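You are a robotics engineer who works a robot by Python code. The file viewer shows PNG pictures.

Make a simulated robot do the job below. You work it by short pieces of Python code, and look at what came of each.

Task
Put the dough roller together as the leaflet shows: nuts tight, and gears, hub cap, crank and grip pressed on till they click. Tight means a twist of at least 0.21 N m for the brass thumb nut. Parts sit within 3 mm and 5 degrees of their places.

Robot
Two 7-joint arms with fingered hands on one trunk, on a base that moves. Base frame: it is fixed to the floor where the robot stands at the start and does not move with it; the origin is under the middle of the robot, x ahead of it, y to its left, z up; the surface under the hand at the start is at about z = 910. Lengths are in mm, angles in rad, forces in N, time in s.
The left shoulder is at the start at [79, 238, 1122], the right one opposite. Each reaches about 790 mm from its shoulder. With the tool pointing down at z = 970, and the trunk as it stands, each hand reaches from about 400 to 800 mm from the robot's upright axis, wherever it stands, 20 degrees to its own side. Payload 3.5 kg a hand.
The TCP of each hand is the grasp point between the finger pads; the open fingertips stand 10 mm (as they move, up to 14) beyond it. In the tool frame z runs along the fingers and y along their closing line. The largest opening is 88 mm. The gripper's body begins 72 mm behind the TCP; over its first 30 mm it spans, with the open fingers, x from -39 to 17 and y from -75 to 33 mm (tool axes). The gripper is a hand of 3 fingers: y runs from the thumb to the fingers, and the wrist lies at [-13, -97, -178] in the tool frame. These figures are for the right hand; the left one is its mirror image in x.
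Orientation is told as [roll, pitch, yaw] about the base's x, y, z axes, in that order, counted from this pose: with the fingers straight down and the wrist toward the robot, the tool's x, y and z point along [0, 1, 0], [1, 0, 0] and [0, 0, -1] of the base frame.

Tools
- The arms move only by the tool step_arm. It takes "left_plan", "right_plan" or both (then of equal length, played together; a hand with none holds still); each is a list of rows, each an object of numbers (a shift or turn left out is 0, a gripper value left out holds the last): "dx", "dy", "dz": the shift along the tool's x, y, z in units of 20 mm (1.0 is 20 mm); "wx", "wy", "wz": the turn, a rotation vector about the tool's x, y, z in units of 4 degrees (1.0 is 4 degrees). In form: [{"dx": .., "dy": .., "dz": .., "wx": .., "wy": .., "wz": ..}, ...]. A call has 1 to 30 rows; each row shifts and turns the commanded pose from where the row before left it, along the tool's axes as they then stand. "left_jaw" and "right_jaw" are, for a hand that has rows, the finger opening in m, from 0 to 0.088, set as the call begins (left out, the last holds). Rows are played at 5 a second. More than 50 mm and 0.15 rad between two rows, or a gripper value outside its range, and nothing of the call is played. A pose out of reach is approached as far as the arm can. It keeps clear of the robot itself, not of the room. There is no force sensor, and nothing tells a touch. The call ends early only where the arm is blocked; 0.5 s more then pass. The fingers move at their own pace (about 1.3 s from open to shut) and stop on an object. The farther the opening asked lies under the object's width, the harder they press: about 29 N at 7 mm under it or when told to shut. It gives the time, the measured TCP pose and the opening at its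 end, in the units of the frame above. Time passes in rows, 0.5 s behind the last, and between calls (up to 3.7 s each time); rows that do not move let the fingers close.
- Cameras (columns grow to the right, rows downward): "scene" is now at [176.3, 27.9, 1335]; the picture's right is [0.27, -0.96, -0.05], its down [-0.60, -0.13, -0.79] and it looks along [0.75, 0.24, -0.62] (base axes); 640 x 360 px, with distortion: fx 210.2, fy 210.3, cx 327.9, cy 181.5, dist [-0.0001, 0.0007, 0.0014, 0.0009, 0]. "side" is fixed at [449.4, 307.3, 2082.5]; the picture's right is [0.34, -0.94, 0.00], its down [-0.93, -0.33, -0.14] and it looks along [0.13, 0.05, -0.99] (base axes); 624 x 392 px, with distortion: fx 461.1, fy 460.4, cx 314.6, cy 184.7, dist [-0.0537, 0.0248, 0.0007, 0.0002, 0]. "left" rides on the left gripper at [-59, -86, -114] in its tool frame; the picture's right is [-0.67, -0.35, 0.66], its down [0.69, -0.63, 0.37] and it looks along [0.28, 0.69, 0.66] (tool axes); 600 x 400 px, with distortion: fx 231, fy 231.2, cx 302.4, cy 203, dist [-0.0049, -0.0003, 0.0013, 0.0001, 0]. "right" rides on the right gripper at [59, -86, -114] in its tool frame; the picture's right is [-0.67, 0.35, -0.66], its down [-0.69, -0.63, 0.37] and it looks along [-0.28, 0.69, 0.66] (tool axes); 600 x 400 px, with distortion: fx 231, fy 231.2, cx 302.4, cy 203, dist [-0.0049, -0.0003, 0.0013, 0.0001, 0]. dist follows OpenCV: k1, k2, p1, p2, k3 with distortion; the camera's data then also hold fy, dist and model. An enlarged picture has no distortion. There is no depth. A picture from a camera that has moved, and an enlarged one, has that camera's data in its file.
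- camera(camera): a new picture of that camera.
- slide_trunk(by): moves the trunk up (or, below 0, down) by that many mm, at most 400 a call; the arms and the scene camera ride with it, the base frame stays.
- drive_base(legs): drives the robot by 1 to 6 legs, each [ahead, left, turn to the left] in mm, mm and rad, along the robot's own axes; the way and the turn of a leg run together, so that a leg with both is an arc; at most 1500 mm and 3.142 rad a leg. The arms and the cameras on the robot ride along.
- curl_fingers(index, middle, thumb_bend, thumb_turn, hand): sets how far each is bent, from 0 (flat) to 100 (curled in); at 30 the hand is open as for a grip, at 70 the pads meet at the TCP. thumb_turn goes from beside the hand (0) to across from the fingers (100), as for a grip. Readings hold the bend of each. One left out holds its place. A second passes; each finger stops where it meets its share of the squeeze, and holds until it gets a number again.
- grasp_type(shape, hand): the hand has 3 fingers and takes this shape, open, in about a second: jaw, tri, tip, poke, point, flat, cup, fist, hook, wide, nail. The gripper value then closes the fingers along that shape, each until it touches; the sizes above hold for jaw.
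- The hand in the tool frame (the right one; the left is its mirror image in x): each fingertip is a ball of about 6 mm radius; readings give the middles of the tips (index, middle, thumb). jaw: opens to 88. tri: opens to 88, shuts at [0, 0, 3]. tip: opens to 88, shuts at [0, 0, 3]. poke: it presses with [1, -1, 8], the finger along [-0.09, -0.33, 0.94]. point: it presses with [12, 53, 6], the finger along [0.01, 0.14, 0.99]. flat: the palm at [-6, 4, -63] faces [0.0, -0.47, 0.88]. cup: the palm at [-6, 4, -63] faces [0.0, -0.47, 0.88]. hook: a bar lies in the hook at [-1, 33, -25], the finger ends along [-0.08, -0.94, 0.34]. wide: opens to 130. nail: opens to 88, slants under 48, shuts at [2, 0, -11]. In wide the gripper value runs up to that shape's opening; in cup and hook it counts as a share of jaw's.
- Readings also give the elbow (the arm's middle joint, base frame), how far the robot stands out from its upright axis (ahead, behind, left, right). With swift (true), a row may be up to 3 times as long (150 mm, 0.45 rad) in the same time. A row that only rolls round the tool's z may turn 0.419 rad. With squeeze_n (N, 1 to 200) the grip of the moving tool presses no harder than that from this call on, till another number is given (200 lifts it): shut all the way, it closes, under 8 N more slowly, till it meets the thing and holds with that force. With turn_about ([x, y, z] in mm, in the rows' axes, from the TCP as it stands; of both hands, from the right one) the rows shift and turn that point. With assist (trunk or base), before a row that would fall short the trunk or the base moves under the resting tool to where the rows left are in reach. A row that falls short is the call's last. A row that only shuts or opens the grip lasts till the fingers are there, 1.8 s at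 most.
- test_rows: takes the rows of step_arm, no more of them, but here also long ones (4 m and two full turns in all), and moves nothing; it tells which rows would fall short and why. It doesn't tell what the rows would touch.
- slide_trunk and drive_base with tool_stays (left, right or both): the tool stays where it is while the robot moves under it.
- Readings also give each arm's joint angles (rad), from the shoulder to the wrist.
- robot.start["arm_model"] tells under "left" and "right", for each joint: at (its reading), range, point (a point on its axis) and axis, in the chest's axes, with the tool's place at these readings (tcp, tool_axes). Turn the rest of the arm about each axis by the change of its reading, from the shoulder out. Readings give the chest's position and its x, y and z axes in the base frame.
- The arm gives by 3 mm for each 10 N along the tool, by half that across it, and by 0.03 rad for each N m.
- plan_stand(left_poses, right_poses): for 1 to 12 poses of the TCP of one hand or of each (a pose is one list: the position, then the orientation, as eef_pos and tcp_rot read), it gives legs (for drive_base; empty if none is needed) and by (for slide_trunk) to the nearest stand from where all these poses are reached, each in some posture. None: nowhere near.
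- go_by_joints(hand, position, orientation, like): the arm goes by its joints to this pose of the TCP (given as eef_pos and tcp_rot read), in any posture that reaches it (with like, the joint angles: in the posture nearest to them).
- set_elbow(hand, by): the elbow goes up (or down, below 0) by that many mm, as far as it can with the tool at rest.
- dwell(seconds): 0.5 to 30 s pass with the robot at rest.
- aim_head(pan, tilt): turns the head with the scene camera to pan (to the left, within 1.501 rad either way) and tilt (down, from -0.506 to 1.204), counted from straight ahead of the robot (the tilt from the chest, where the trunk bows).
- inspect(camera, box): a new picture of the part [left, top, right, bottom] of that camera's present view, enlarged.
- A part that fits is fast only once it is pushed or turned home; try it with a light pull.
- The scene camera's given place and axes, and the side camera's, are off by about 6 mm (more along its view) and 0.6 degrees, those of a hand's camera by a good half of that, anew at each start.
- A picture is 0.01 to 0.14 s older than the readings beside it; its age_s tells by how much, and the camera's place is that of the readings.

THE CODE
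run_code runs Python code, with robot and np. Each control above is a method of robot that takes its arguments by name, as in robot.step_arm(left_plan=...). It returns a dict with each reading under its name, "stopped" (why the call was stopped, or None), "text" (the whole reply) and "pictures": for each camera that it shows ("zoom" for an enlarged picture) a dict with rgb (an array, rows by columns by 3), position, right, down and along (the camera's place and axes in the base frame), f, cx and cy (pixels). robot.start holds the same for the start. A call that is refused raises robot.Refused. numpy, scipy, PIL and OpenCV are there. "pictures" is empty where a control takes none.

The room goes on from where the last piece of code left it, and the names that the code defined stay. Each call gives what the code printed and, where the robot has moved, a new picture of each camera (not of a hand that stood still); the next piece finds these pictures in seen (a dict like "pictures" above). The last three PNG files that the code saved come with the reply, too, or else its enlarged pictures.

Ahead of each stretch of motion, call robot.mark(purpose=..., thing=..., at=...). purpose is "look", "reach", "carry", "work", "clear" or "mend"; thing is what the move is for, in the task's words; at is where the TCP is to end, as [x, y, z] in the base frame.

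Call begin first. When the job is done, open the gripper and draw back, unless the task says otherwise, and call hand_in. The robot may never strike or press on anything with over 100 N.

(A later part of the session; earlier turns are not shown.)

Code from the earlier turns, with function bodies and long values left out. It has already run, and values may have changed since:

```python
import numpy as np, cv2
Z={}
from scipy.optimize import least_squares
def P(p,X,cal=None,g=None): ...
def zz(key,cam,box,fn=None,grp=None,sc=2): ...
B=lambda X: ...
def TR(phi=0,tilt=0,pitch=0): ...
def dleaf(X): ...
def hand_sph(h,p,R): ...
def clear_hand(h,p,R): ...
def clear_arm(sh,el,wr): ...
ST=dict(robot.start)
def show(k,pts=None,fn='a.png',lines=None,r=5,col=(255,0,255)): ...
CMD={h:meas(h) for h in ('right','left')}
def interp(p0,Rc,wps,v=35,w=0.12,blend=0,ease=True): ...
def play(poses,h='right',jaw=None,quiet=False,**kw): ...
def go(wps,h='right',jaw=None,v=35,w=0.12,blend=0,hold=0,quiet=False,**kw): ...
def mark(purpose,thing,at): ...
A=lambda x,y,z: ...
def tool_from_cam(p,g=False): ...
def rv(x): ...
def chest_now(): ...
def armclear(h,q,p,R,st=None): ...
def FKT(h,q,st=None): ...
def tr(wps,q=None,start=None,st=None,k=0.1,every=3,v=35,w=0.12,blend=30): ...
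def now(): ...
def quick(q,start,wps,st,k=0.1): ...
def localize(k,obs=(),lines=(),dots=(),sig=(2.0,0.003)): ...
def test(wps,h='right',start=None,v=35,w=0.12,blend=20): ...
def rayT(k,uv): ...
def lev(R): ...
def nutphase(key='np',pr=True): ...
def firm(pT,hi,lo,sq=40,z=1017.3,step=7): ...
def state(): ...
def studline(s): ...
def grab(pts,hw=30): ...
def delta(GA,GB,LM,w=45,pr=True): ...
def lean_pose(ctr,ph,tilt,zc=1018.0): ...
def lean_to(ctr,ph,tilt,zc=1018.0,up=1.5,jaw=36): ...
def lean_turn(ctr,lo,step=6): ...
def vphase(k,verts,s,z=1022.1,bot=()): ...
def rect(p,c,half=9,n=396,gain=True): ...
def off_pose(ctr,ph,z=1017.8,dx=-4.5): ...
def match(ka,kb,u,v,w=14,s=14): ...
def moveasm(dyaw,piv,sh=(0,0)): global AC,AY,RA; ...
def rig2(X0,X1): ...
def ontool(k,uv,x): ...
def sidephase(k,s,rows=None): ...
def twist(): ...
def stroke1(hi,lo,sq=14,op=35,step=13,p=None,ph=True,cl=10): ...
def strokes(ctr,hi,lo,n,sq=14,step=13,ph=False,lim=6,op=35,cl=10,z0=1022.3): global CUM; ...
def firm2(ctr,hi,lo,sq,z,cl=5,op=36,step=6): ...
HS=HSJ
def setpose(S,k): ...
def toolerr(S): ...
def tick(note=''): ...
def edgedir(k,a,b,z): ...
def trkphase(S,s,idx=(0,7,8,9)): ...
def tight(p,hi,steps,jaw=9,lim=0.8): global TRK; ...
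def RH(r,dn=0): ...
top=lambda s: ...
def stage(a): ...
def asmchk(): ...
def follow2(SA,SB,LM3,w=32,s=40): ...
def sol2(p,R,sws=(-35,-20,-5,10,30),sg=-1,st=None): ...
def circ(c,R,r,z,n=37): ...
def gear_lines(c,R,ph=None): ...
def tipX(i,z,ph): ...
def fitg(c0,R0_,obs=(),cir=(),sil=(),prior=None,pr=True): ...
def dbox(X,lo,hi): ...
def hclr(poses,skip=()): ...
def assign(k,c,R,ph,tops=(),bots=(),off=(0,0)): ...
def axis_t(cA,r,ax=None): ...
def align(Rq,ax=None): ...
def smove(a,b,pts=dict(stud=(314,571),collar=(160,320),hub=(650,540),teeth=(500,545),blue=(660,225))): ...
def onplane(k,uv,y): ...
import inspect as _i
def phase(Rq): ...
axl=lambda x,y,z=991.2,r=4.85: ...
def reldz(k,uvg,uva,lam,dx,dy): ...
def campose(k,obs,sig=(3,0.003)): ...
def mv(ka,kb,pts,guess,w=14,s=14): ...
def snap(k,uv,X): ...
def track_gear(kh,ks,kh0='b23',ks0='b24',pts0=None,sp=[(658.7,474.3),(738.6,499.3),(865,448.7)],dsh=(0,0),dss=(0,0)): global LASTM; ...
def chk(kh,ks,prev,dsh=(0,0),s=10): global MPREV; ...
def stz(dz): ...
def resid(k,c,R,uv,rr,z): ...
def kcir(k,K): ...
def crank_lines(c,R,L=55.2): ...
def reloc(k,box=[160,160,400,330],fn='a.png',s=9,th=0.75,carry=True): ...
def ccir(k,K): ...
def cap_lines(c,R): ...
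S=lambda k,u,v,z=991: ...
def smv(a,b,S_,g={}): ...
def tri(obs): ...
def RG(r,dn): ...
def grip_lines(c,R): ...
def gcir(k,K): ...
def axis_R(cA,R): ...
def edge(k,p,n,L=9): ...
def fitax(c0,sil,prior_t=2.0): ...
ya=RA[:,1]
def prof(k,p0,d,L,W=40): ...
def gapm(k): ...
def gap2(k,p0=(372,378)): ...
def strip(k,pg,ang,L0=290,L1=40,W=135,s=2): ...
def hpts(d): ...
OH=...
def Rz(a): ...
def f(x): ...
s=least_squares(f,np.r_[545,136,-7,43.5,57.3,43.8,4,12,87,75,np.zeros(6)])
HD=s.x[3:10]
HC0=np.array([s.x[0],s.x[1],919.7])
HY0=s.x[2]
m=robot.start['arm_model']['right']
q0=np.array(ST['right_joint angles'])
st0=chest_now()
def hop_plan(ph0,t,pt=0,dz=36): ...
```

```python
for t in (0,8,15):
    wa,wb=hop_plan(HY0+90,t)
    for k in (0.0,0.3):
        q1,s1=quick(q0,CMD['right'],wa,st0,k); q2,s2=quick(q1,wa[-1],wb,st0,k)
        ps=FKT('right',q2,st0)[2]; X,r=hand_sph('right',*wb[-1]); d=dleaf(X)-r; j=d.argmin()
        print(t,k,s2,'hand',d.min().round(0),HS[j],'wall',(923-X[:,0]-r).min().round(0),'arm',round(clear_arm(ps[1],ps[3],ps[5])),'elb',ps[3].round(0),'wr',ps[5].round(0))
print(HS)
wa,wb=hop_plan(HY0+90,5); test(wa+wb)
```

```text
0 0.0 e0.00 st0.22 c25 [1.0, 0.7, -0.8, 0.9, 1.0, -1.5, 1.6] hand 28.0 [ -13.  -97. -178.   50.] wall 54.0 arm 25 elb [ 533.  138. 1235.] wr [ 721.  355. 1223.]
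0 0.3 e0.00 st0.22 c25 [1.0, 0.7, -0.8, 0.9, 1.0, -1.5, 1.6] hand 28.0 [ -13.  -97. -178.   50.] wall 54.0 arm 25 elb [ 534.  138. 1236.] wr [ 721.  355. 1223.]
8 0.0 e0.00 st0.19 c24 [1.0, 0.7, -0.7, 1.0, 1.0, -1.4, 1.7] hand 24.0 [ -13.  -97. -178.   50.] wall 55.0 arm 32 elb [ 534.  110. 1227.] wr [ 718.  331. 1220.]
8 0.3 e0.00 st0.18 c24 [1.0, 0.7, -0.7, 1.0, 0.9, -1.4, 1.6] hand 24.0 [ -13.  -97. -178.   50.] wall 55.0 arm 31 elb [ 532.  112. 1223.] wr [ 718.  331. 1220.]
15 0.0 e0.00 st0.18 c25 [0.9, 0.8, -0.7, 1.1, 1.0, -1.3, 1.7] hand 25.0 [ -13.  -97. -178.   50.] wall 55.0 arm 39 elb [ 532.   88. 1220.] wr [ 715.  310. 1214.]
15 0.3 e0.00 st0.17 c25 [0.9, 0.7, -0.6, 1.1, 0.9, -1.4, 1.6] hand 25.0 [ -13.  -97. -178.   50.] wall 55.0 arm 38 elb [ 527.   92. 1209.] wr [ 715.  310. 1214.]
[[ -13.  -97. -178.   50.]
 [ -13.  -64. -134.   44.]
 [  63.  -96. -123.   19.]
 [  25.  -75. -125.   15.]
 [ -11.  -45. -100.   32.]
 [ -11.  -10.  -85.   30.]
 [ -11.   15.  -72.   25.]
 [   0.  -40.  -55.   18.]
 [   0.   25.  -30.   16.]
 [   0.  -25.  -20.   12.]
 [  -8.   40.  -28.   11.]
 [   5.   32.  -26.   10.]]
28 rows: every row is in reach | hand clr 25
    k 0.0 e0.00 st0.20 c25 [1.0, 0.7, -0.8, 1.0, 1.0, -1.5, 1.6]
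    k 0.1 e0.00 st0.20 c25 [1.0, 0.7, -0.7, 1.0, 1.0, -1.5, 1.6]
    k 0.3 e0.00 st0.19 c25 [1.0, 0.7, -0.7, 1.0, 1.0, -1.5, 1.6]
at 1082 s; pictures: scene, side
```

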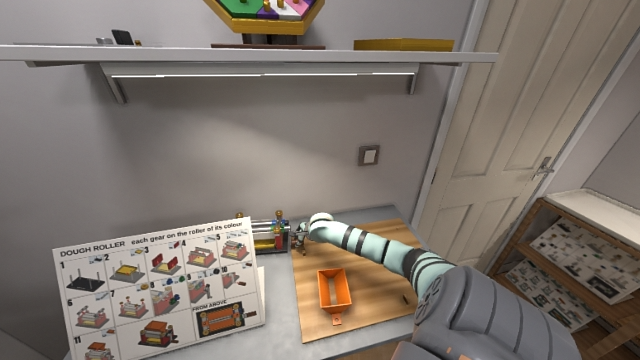

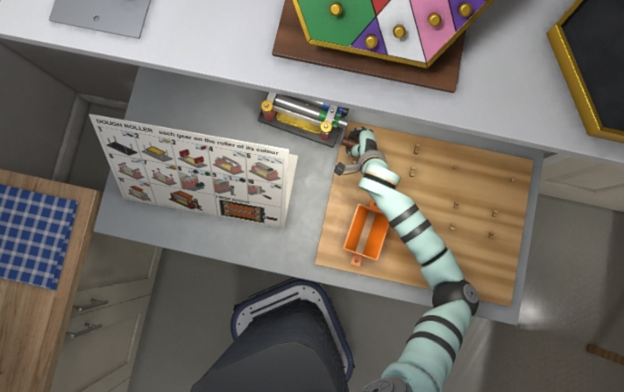

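```python
TH_=5
Rpick=TR(HY0+90,TH_); ef=np.array([2.5,-2,-1.3])
lean=-Rpick[:,2].copy(); lean[2]=0
pg=HC0+[0,0,36.5]-lean*8
p0,R0c=CMD['right']
a1=(p0+ya*2.5,R0c); a2=(p0+ya*4+[0,0,3],R0c); a3=(p0+ya*3+[0,0,22],R0c)
mark('clear','grip',p0+[0,0,60])
wps=[(p0+[-15,-12,62],TR(AY+5,22)),(pg+[25,12,75],TR(HY0+80,TH_+2)),(pg+[0,0,30]-ef,Rpick)]
ps=[a1,a2,a3]+interp(*a3,wps,38,0.13,25); print(len(ps)); hclr(ps[3:],skip=('karm',))
play(ps[:5],jaw=106,squeeze_n=9,quiet=True)
mark('reach','hopper',pg)
play(ps[5:]+[ps[-1]])
print(ST['right_fingertips'],ST['right_bend'])
zz('z1','side',[320,180,420,275],'a.png'); zz('z2','scene',[305,255,365,335],'b.png'); zz('z3','right',[130,90,490,330],'c.png')
```

```text
17
{'board': 73, 'table': 83, 'hopper': 31, 'crad': 62, 'crad2': 137, 'crad1': 57, 'asm': 51, 'plate': 81, 'wall': 91}
t=1086.6 right cmd [541.6 137.7 987.5] err [ 2.2 -1.1 -0.3] [0.11, -0.1, 0.03] eeferr [ 0.9 -2.6 -1. ] w 102.0 elb [ 390. -178. 1257.] q [-0.29, 1.35, -0.13, 2.01, 1.91, -0.9, -0.44] 
[[5.7, 57.2, -1.2], [-9.5, 58.5, -1.7], [0.1, -58.9, -3.7]] [23.0, 24.0, 0.0, 100.0]
at 1087 s; pictures: scene, right, side, a.png, b.png, c.png
```

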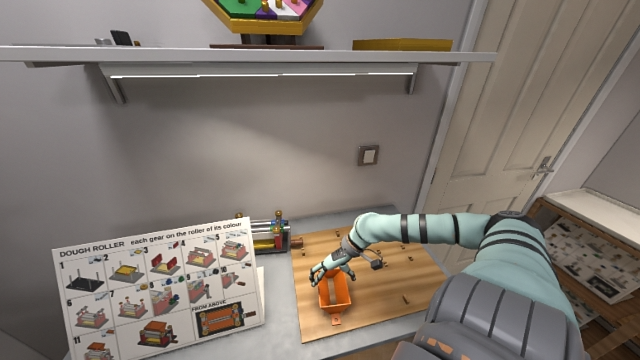

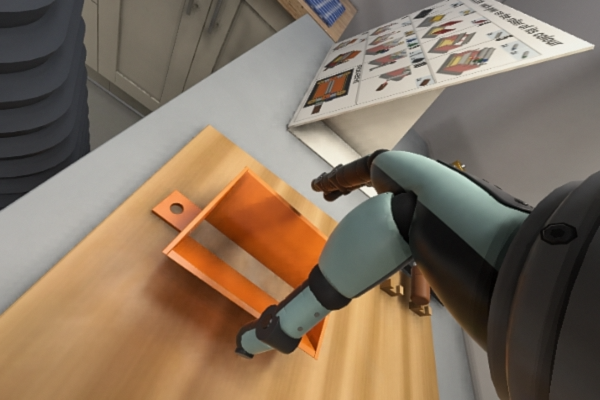

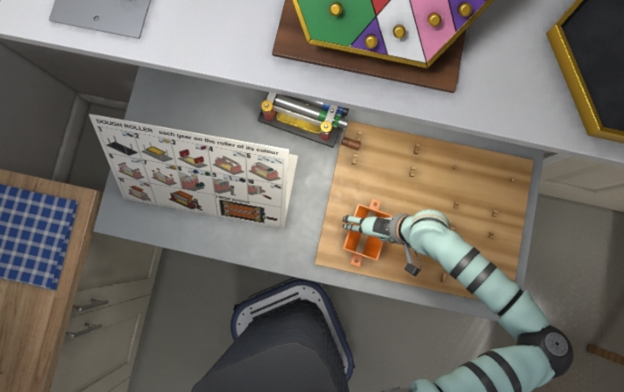

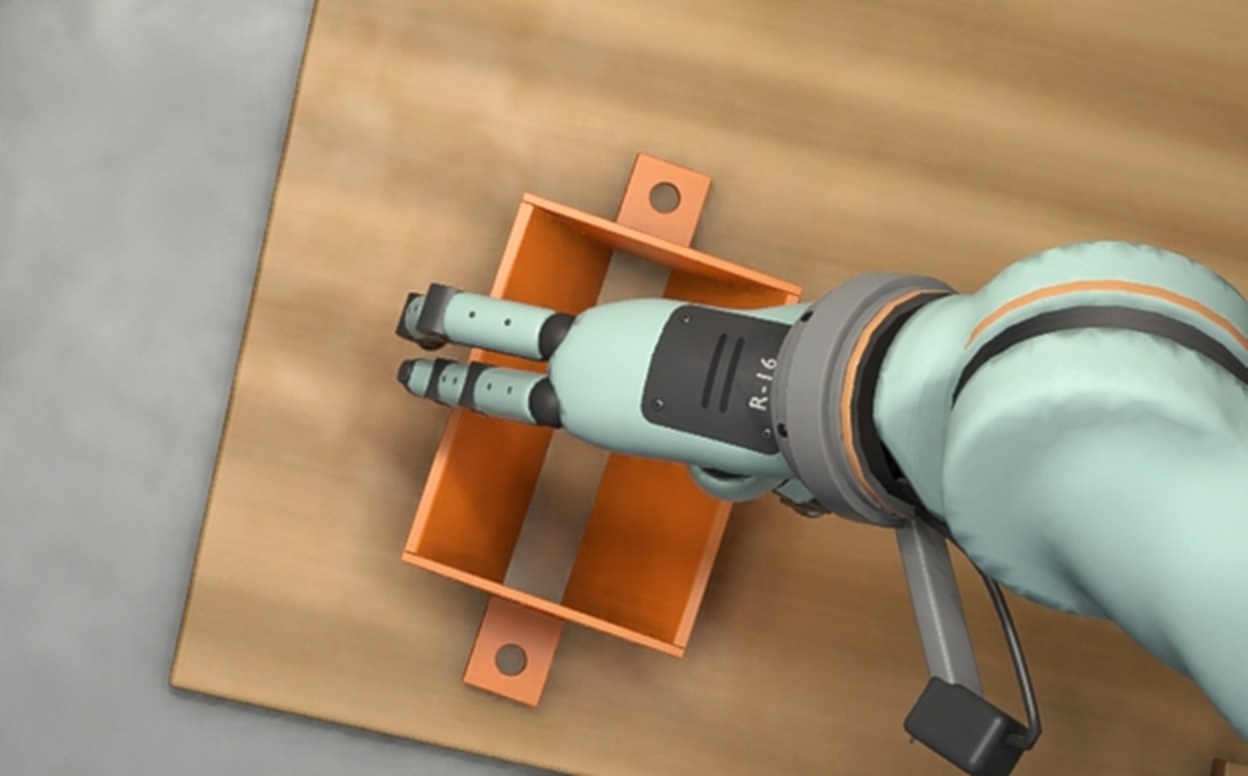

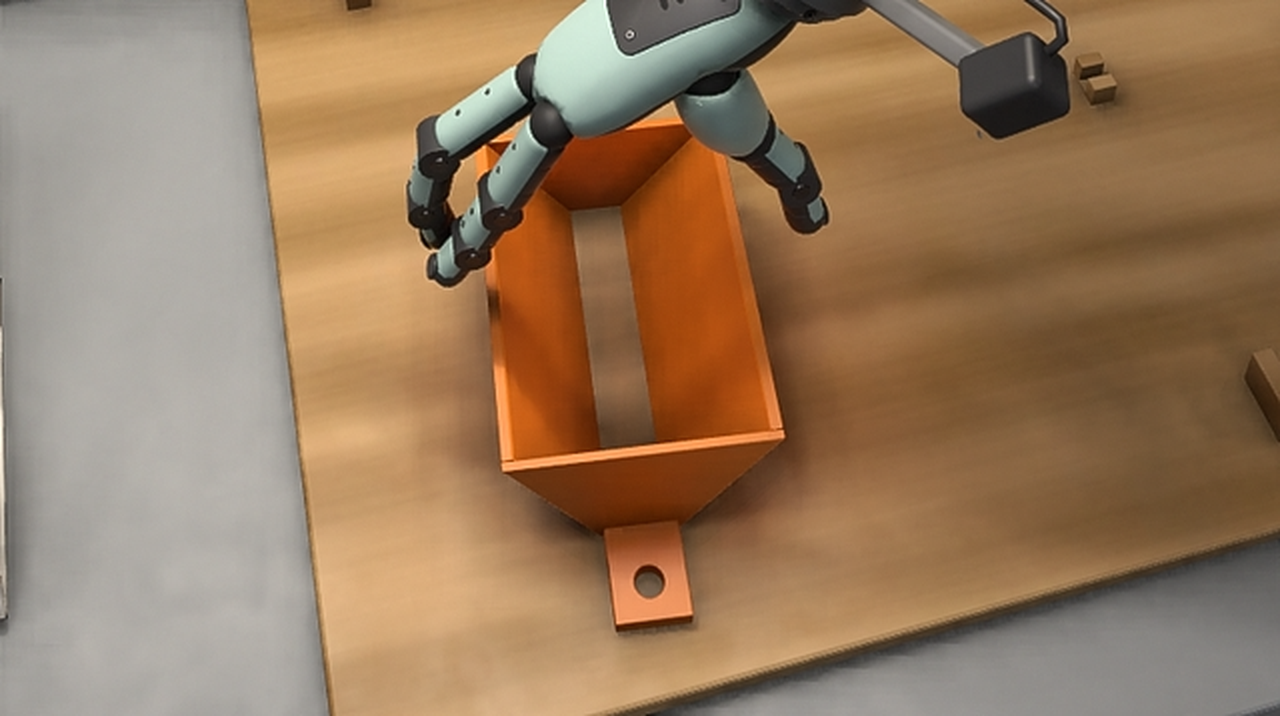

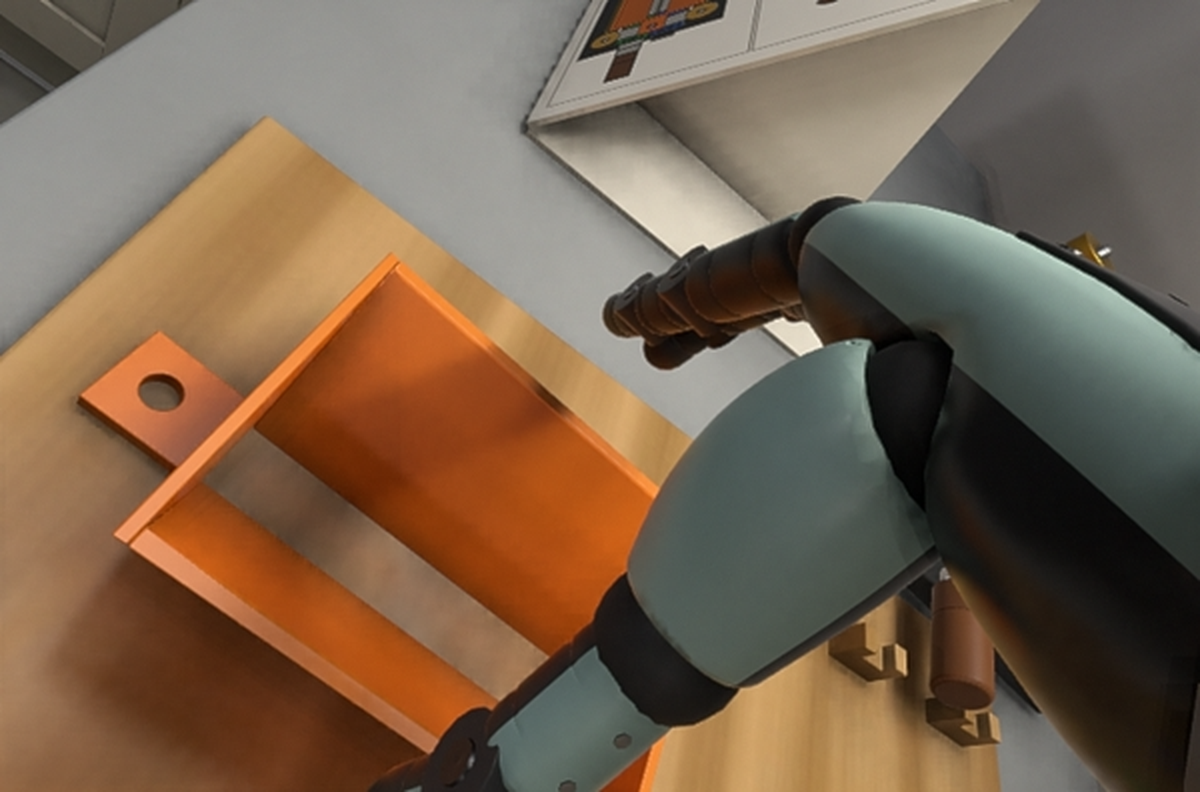

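```python
H=hpts(HD); RHo=Rz(HY0-90)
o3=dict(nl=(391,252),nr=(115,534),tnl=(161,332),tnr=(80,395),hn=(161,392))
localize('z3',[('z3',np.array(uv,float),HC0+RHo@np.array(H[n])) for n,uv in o3.items()],sig=(2.5,0.004))
p,R=tool_from_cam('z3',True); print(RHo.T@(p-HC0),(RHo.T@R).round(3).tolist(), RHo.T@(now()[0]-HC0))
def hop_lines(c,R):
    g=lambda *n:[B(c+R@np.array(H[k])) for k in n]
    return [g('fl','fr','nr','nl','fl'),g('jnl','tnl','tnr','jnr'),g('tfl','tfr'),circ(c+R@np.array(H['hf']),R,4.8,0),circ(c+R@np.array(H['hn']),R,4.8,0)]
show('z3',fn='a.png',lines=hop_lines(HC0,RHo))
```

```text
loc [-0.2 -2.1 -0.4] [0.02, 0.09, -0.13] res [ 1.  1. -1.  0. -2. -1.  1. -0.  1. -0.]
[ 1.3 -1.  67.1] [[-0.002, -1.0, -0.002], [-0.996, 0.002, -0.087], [0.087, 0.002, -0.996]] [-0.9 -1.1 67.5]
at 1087 s; pictures: a.png
```

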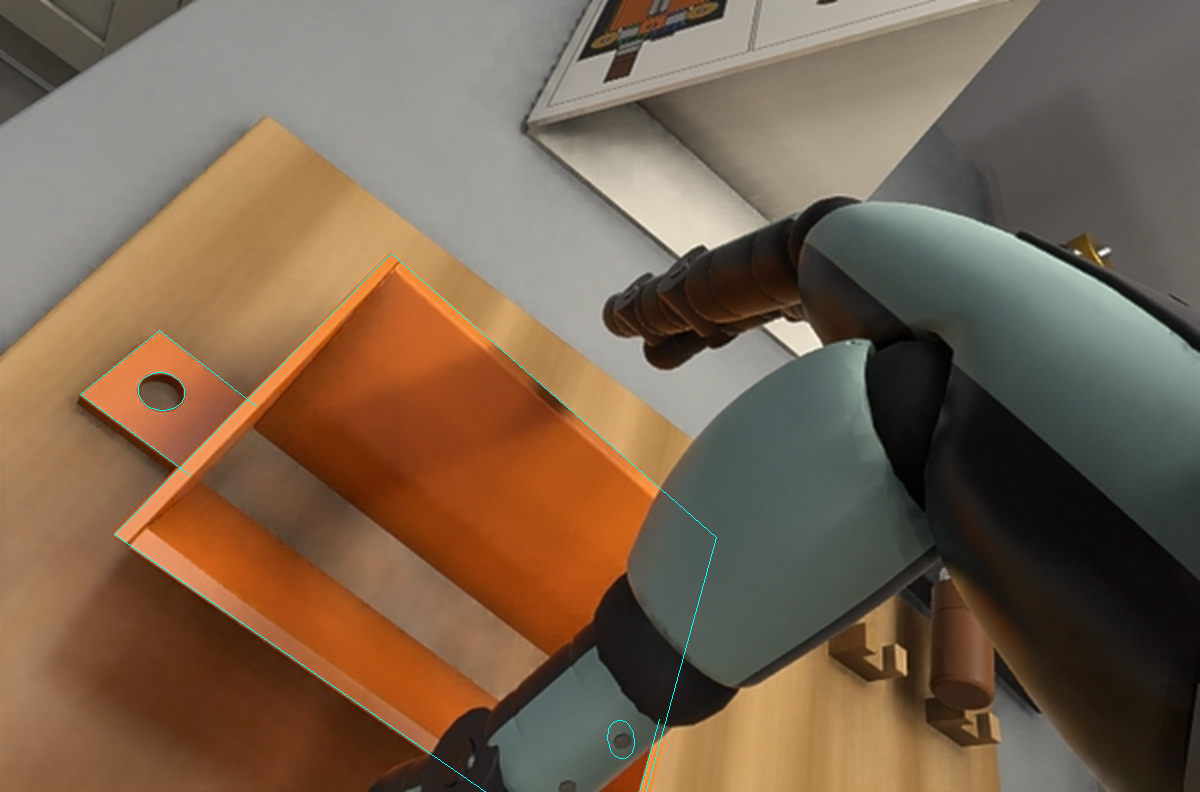

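```python
d=RHo@(np.array([0.2,-0.7,35.2])-RHo.T@(p-HC0))
w=(CMD['right'][0]+d,Rpick)
go([w],v=12,quiet=True)
play([w]*5,jaw=74,squeeze_n=9)
print(ST['right_fingertips'],ST['right_bend'])
zz('z4','side',[320,180,420,275],'a.png'); zz('z5','scene',[305,255,365,335],'b.png'); zz('z6','right',[130,130,490,370],'c.png')
```

```text
t=1089.2 right cmd [542.  138.8 955.6] err [ 1.9 -1.4  1. ] [0.0, 0.03, -0.2] eeferr [ 0.5 -2.1  1.7] w 88.1 elb [ 387. -173. 1232.] q [-0.24, 1.28, -0.21, 1.95, 1.85, -0.9, -0.47] 
[[4.5, 47.2, 2.5], [-9.4, 46.0, 4.1], [-0.4, -50.6, 0.8]] [32.0, 33.0, 28.0, 97.0]
at 1089 s; pictures: scene, right, side, a.png, b.png, c.png
```

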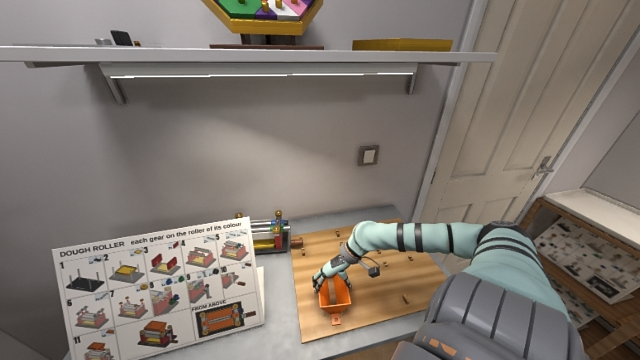

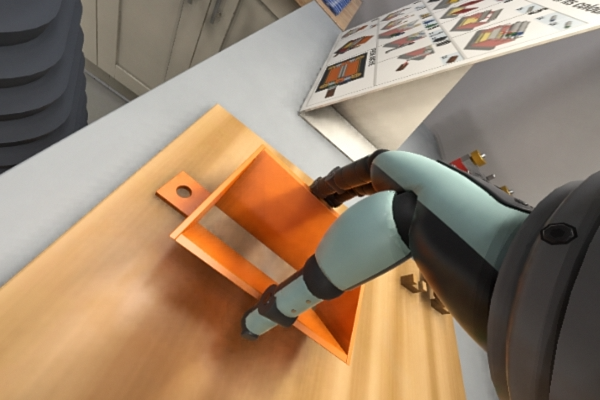

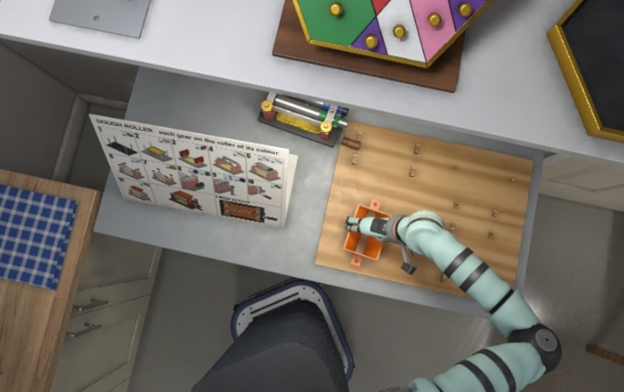

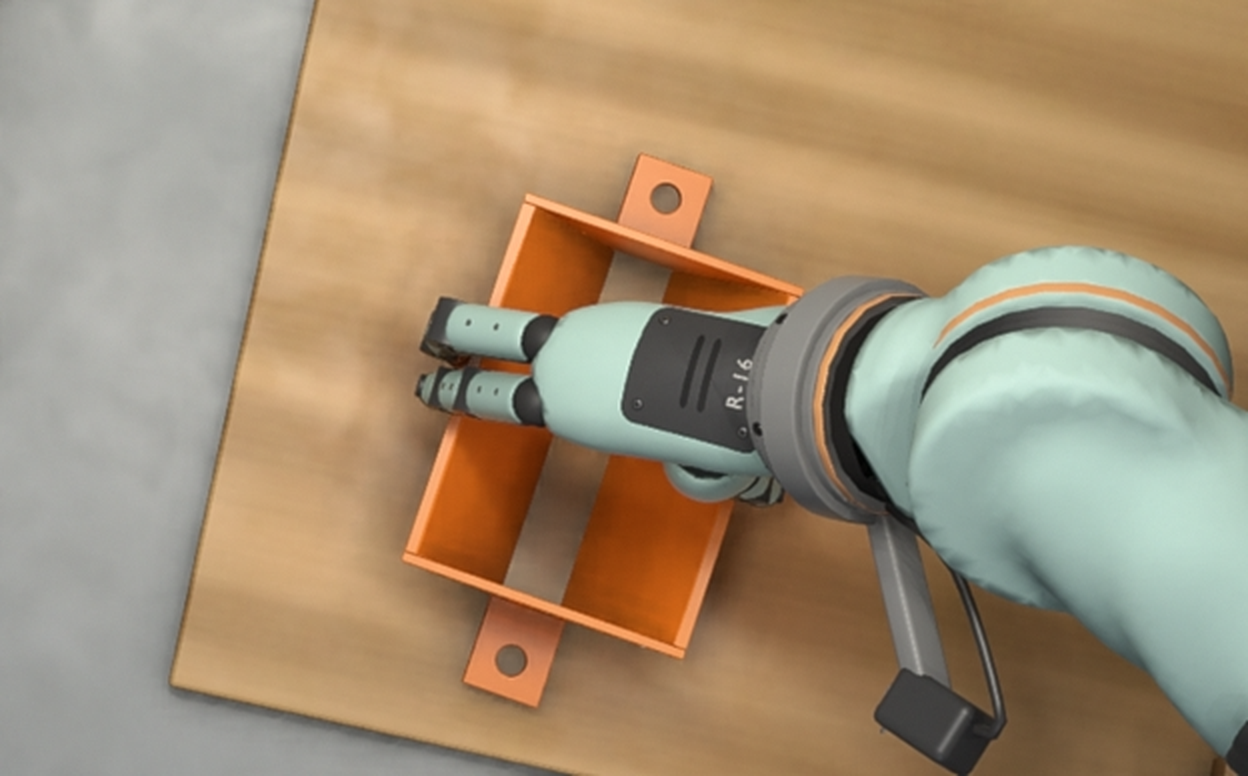

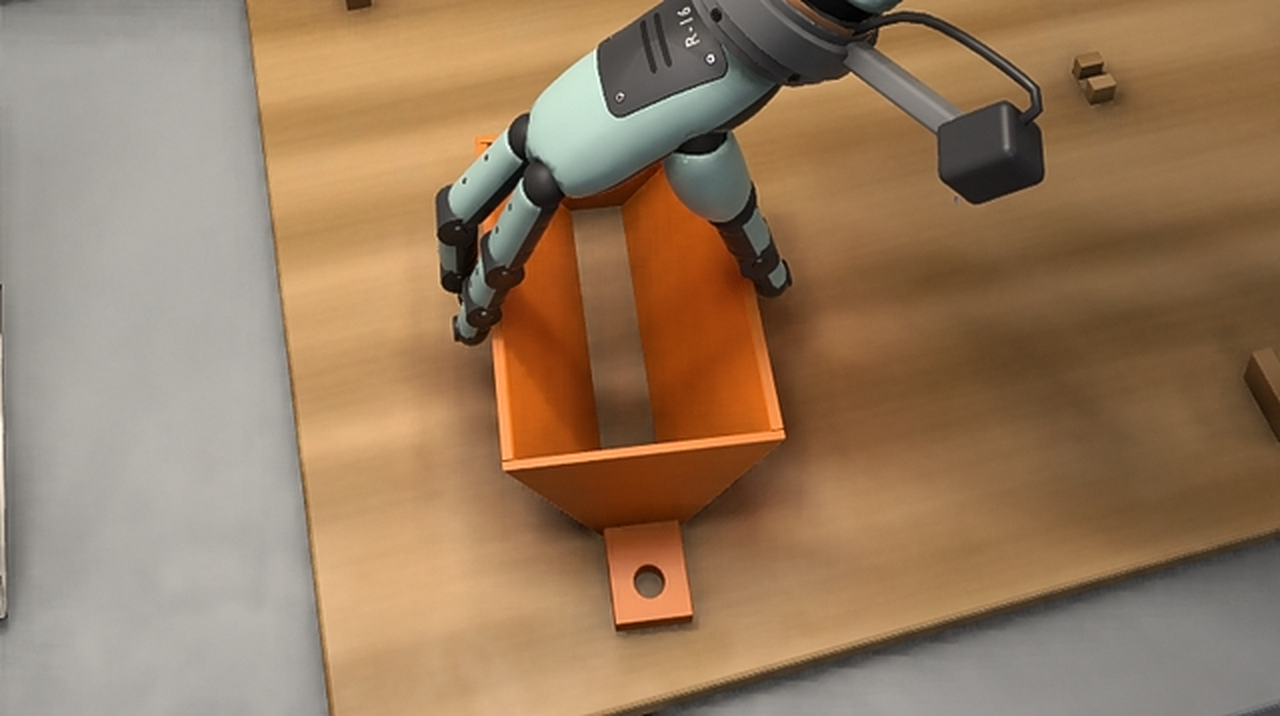

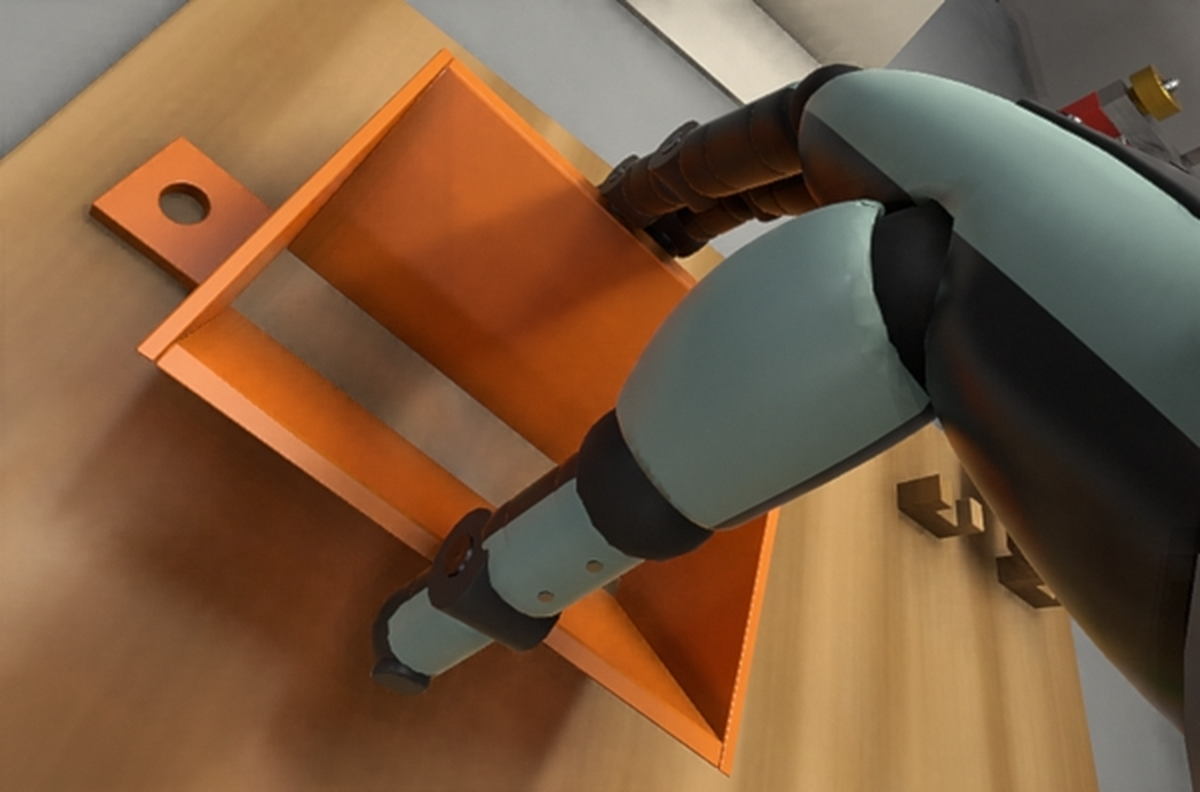

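```python
Rdest=TR(AY,TH_)
mark('carry','hopper',A(0.4,0.7,1009.6+36))
w=(CMD['right'][0]+[0,0,16],Rpick)
go([w],v=8,hold=1)
print(ST['right_fingertips'],ST['right_bend'])
zz('z7','scene',[305,255,365,335],'b.png'); zz('z8','right',[130,130,490,370],'c.png')
K6=dict(nl=(445,48),nr=(138,350),fr=(730,777),tnl=(181,137),tnr=(92,204),hn=(184,204))
print(mv('z6','z8',[np.array(v,float) for v in K6.values()][:5],[np.array(v,float) for v in K6.values()][:5],w=6,s=14))
```

```text
t=1090.5 right cmd [542.  138.8 971.6] err [ 1.1 -1.9 -1.7] [0.03, 0.01, -0.1] eeferr [-0.4 -1.6 -3.6] w 73.9 elb [ 387. -173. 1240.] q [-0.26, 1.31, -0.18, 1.98, 1.87, -0.89, -0.45] 
[[5.2, 38.8, 4.8], [-8.9, 43.2, 4.1], [0.7, -37.2, 3.9]] [40.0, 36.0, 37.0, 99.0]
[(array([449.,  76.]), 0.65), (array([160.5, 322. ]), 0.53), (array([702., 749.]), 0.34), (array([209. , 158.6]), 0.2), (array([115.2, 183.3]), 0.55)]
at 1091 s; pictures: scene, right, side, b.png, c.png
```

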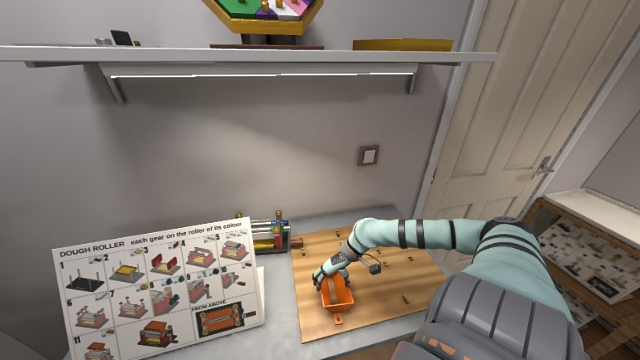

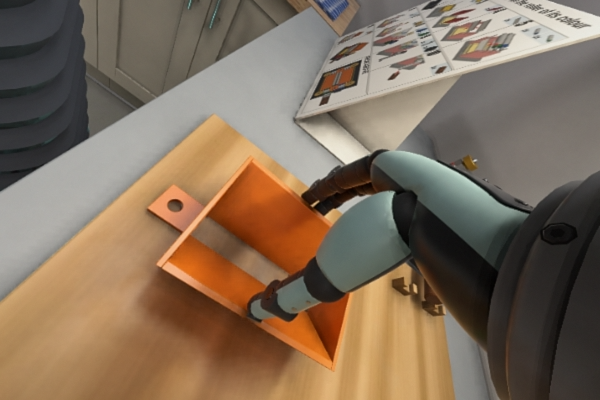

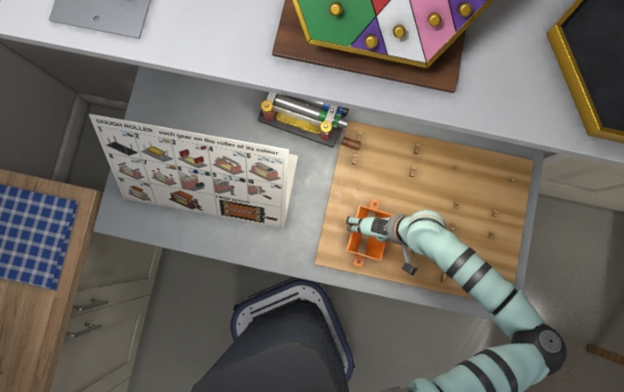

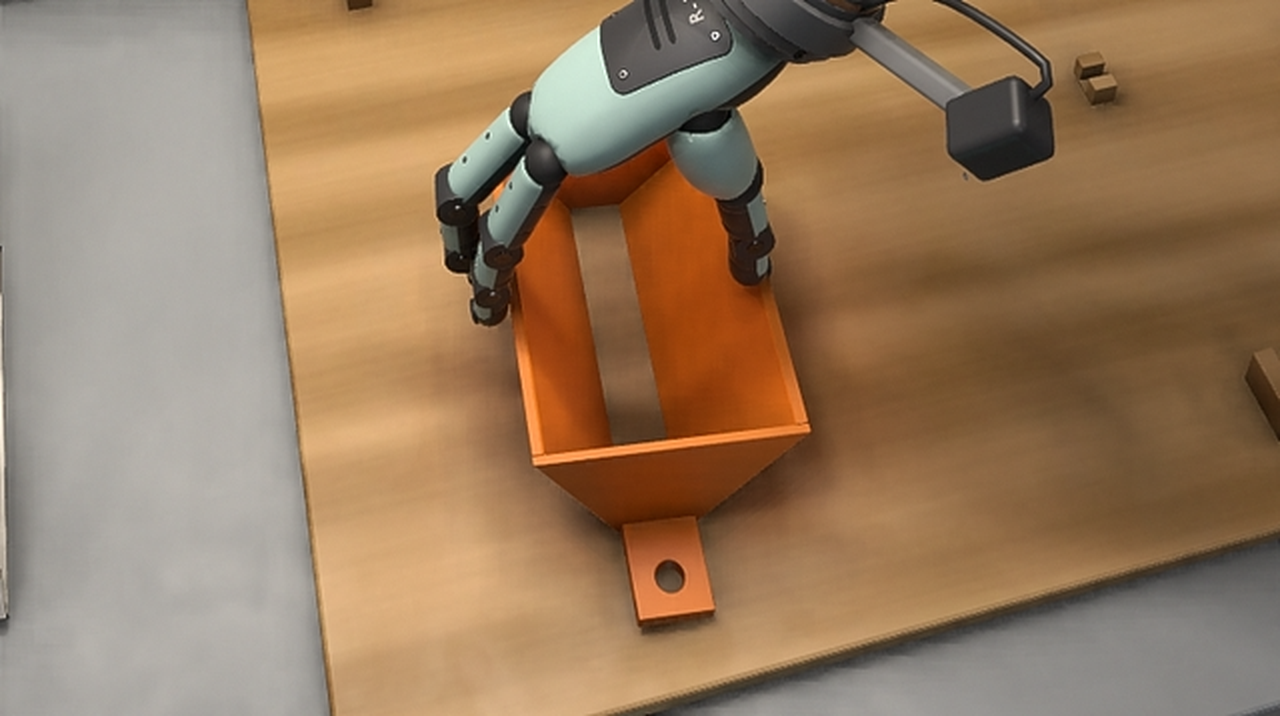

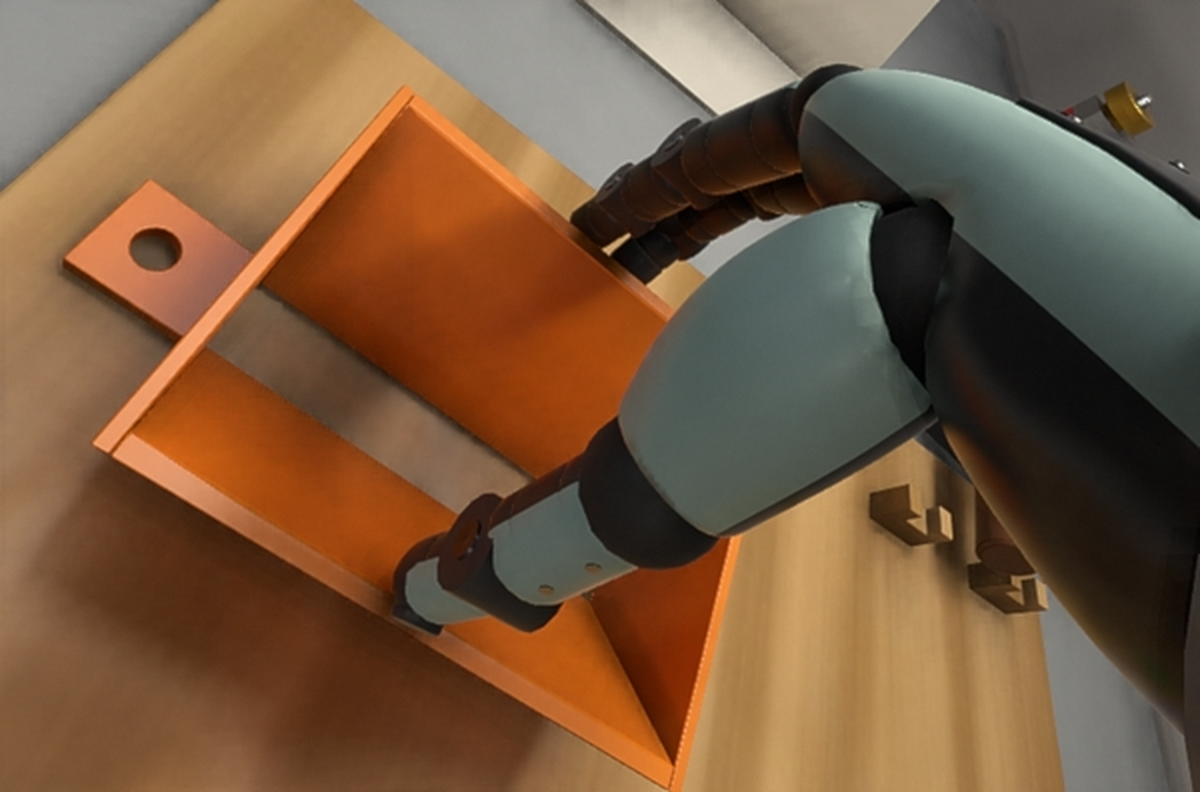

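```python
def inplane(k,uv,p,R,x):
    o,d=rayT(k,np.array(uv,float)); o=R.T@(o-p); d=R.T@d; t=(x-o[0])/d[0]; return (o+t*d)[1:]
PT={'z2':(np.array([541.6,137.7,987.5])+[2.2,-3,-.5],dict(i=[(550,123),(497,208),(468,250),(447,270)],t=[(765,152),(803,186),(808,217)])),
'z5':(np.array([542,138.8,955.6])+[1.9,-3.3,1],dict(i=[(540,185),(503,265),(481,309),(468,331)],t=[(738,222),(762,260),(773,281)])),
'z7':(np.array([542,138.8,971.6])+[1.1,-3.8,-1.7],dict(i=[(540,160),(502,247),(490,290),(488,312)],t=[(738,200),(753,238),(750,268)]))}
for k,(p_,D) in PT.items():
    for n,L in D.items():
        Q=np.array([inplane(k,uv,p_,Rpick,5 if n=='i' else 0) for uv in L]); dd=np.diff(Q,axis=0)
        print(k,n,Q.round(0).tolist(),np.degrees(np.arctan2(dd[:,0],dd[:,1])).round(0))
zz('z9','scene',[312,262,352,300],'a.png'); zz('z10','side',[320,180,420,275],'b.png')
```

```text
z2 i [[24.0, -61.0], [41.0, -26.0], [51.0, -8.0], [58.0, 1.0]] [26. 28. 40.]
z2 t [[-45.0, -33.0], [-59.0, -15.0], [-61.0, 0.0]] [-37.  -9.]
z5 i [[26.0, -61.0], [38.0, -25.0], [46.0, -5.0], [51.0, 5.0]] [19. 21. 24.]
z5 t [[-40.0, -28.0], [-49.0, -8.0], [-53.0, 3.0]] [-24. -21.]
z7 i [[27.0, -62.0], [40.0, -24.0], [44.0, -4.0], [45.0, 7.0]] [18. 12.  5.]
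z7 t [[-38.0, -28.0], [-43.0, -9.0], [-43.0, 6.0]] [-17.   2.]
at 1091 s; pictures: a.png, b.png
```

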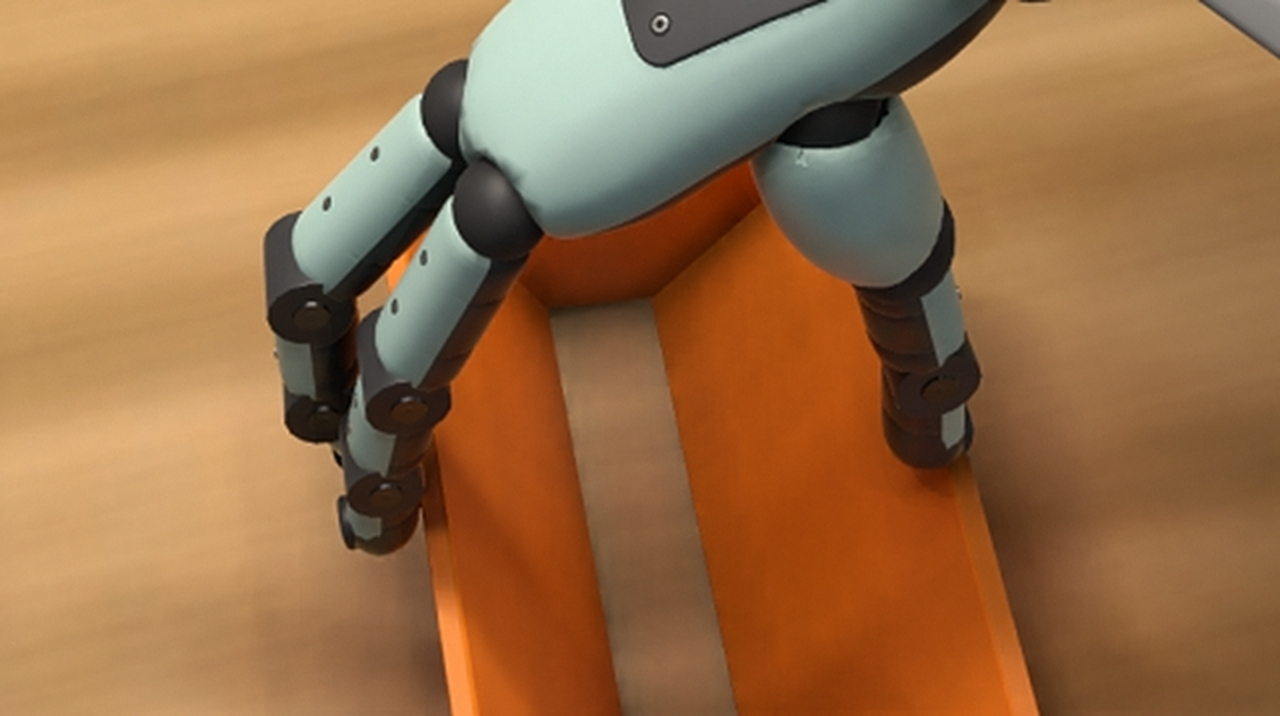

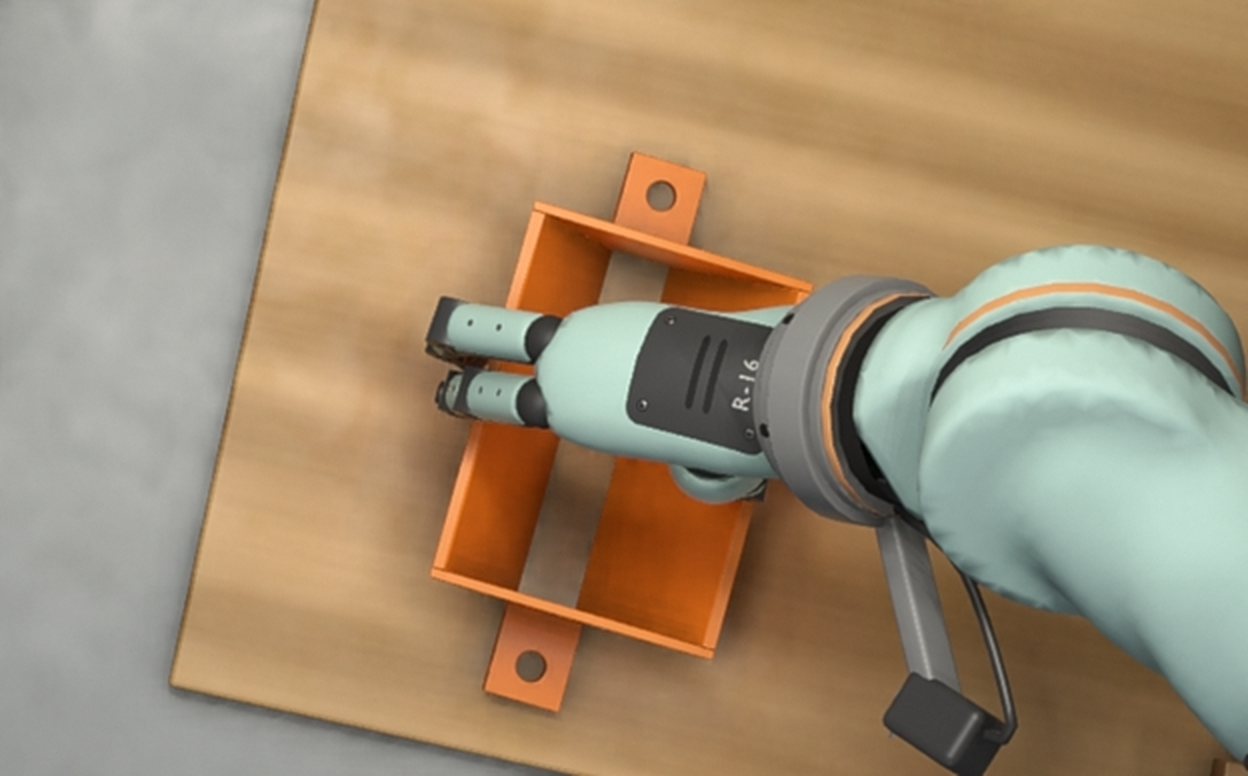

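```python
q0=np.array(ST['right_joint angles']); st0=chest_now()
HYe=-3.5; HCe=np.array([543.5,132.5,919.7])
def zplan(ph0,end,ph1,t,pt,dz=28):
    Rpk=TR(ph0,t,pt); ax=Rz(HYe)@np.array([1.,0,0]); pg=HCe+ax*55.7*end+[0,0,dz]
    D=Rz(ph1-ph0); Rd=D@Rpk; pd=A(0.4,0.7,1009.6)+D@(pg-HCe)
    wa=[(CMD['right'][0]+[0,0,20],CMD['right'][1]),(pg+[0,0,45],Rpk),(pg,Rpk)]
    wb=[(pg+[0,0,60],Rpk),(pd+[-40,-130,60],Rz((ph1-ph0)*0.8)@Rpk),(pd+[0,0,45],Rd),(pd,Rd)]
    return wa,wb
for ph0,end,ph1 in ((HYe,-1,AY+90),(HYe,1,AY+90),(HYe+179.9,1,AY+90)):
  for t in (-30,-15,0,15,30):
    wa,wb=zplan(ph0,end,ph1,t,0)
    q1,s1=quick(q0,CMD['right'],wa,st0,0.1); q2,s2=quick(q1,wa[-1],wb,st0,0.1); print(round(ph0),end,t,'|',s1,'|',s2)
print((TR(0,0,10)).round(2))
```

```text
-4 -1 -30 | e0.00 st0.30 c100 [-0.2, 0.4, -0.4, 2.2, 0.4, -2.5, 1.7] | e0.00 st0.23 c74 [0.6, 0.8, -0.3, 1.3, 1.2, -1.1, -0.6]
-4 -1 -15 | e0.01 st0.39 c121 [-0.3, 0.4, -0.3, 2.4, 0.3, -2.2, 1.5] | e0.00 st0.20 c82 [0.8, 0.7, -0.1, 1.0, 1.4, -1.4, -0.6]
-4 -1 0 | e0.03 st0.28 c125 [-0.5, 0.3, -0.1, 2.4, 0.4, -1.8, 1.4] | e0.06 st0.24 c61 [1.0, 0.6, -0.1, 0.5, 1.6, -1.5, -0.7]
-4 -1 15 | e0.02 st0.23 c126 [-0.6, 0.6, -0.1, 2.4, 0.4, -1.4, 1.5] | e0.14 st0.48 c16 [1.1, 0.7, -0.5, 0.2, 2.1, -1.6, -0.7]
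-4 -1 30 | e0.00 st0.20 c109 [-0.7, 0.4, 0.1, 2.3, 0.6, -1.0, 1.2] | e0.29 st0.54 c-25 [1.2, 0.7, -0.8, 0.1, 2.5, -1.7, -0.7]
-4 1 -30 | e0.00 st0.26 c87 [0.2, 0.8, -0.5, 2.0, 0.9, -2.4, 2.0] | e0.00 st0.22 c24 [1.0, 0.6, -0.7, 0.8, 1.3, -0.9, -0.5]
-4 1 -15 | e0.00 st0.25 c115 [0.0, 0.9, -0.4, 2.1, 0.8, -2.0, 1.9] | e0.00 st0.30 c43 [1.2, 0.5, -0.4, 0.2, 1.5, -1.1, -1.0]
-4 1 0 | e0.00 st0.23 c134 [-0.1, 0.9, -0.2, 2.1, 0.7, -1.7, 1.7] | e0.15 st0.46 c47 [1.2, 0.6, -1.0, 0.3, 2.2, -1.1, -0.8]
-4 1 15 | e0.00 st0.21 c127 [-0.3, 0.8, -0.0, 2.1, 0.7, -1.3, 1.6] | e0.29 st0.49 c1 [1.2, 0.6, -1.1, 0.4, 2.4, -1.2, -0.7]
-4 1 30 | e0.00 st0.19 c109 [-0.4, 0.7, 0.1, 2.1, 0.7, -0.9, 1.3] | e0.44 st0.53 c-40 [1.2, 0.7, -0.9, 0.4, 2.5, -1.4, -0.5]
176 1 -30 | e0.00 st0.15 c122 [0.2, 1.0, -0.2, 1.3, 2.5, -2.1, -2.0] | e0.00 st0.15 c88 [0.6, 0.8, -0.4, 1.3, 1.3, -1.0, -0.5]
176 1 -15 | e0.00 st0.14 c137 [0.3, 1.1, -0.4, 1.4, 2.5, -2.1, -1.7] | e0.00 st0.12 c92 [0.8, 0.9, -0.5, 1.0, 1.7, -1.1, -0.6]
176 1 0 | e0.00 st0.12 c140 [0.5, 1.1, -0.7, 1.3, 2.5, -2.2, -1.5] | e0.00 st0.12 c61 [1.1, 0.8, -0.6, 0.5, 2.0, -1.4, -0.8]
176 1 15 | e0.00 st0.12 c119 [0.7, 1.0, -0.9, 1.3, 2.5, -2.3, -1.3] | e0.14 st0.17 c16 [1.2, 0.8, -1.1, 0.3, 2.6, -1.5, -0.8]
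176 1 30 | e0.00 st0.14 c84 [0.8, 0.9, -1.2, 1.1, 2.6, -2.4, -1.0] | e0.31 st0.22 c-25 [1.1, 0.8, -1.0, 0.5, 2.7, -1.5, -0.6]
[[ 0.   1.  -0.2]
 [ 1.   0.   0. ]
 [ 0.  -0.2 -1. ]]
at 1091 s; pictures: none, as the robot has not moved
```

```python
TZ,PZ=-18,-7
Rpk=TR(HYe+180,TZ,PZ); axh=Rz(HYe)@np.array([1.,0,0])
pg=HCe+axh*55.7+[0,0,29.4]
p0,R0c=CMD['right']
b1=(p0+[0,0,6],R0c); b2=(p0+[0,0,15],R0c); b3=(p0+[4,0,26],TR(HY0+94,TH_-1))
hov=(pg+[0,0,36]-ef,Rpk)
wps=[(p0+[35,-3,36],TR(HY0+140,-8,-4)),hov]
ps=interp(*b3,wps,30,0.135,15); print(len(ps)); tr([b3]+wps,every=4)
mark('mend','hopper',pg)
play([b1,b2,b3],quiet=True)
play(ps+[ps[-1]],jaw=24)
print(ST['right_fingertips'],ST['right_bend'])
zz('A1','side',[320,180,420,275],'a.png'); zz('A2','scene',[305,255,365,335],'b.png'); zz('A3','right',[100,110,490,370],'c.png')
```

```text
14
   0 [545. 139. 987.] [-0.24, 1.34, -0.17, 2.0, 1.92, -0.93, -0.46] e 0.0 sw 3 elb [ 395. -177. 1249.] clr 153
   4 [ 562.  137. 1003.] [-0.11, 1.28, -0.14, 1.85, 2.23, -1.28, -0.91] e 0.0 sw -4 elb [ 409. -161. 1232.] clr 156
   8 [ 578.  135. 1006.] [0.06, 1.22, -0.2, 1.68, 2.43, -1.65, -1.24] e 0.0 sw -9 elb [ 432. -136. 1216.] clr 168
   12 [590. 133. 994.] [0.27, 1.15, -0.36, 1.45, 2.63, -2.04, -1.51] e 0.0 sw -11 elb [ 461.  -98. 1206.] clr 171
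   15 [597. 131. 986.] [0.4, 1.12, -0.5, 1.31, 2.73, -2.26, -1.68] e 0.0 sw -10 elb [ 480.  -74. 1208.] clr 161
   maxerr 0.0 maxstep 0.13 minclr 153
t=1094.9 right cmd [596.6 131.1 986.4] err [ 3.4 -1.4 -0.4] [-0.29, 0.35, -0.03] eeferr [ 1.9 -2.  -1.7] w 24.3 elb [ 476.  -74. 1207.] q [0.39, 1.12, -0.47, 1.31, 2.74, -2.29, -1.67] 
[[4.9, 18.0, 3.2], [-9.7, 18.5, 2.4], [-0.6, -18.2, 2.1]] [59.0, 59.0, 59.0, 100.0]
at 1095 s; pictures: scene, right, side, a.png, b.png, c.png
```

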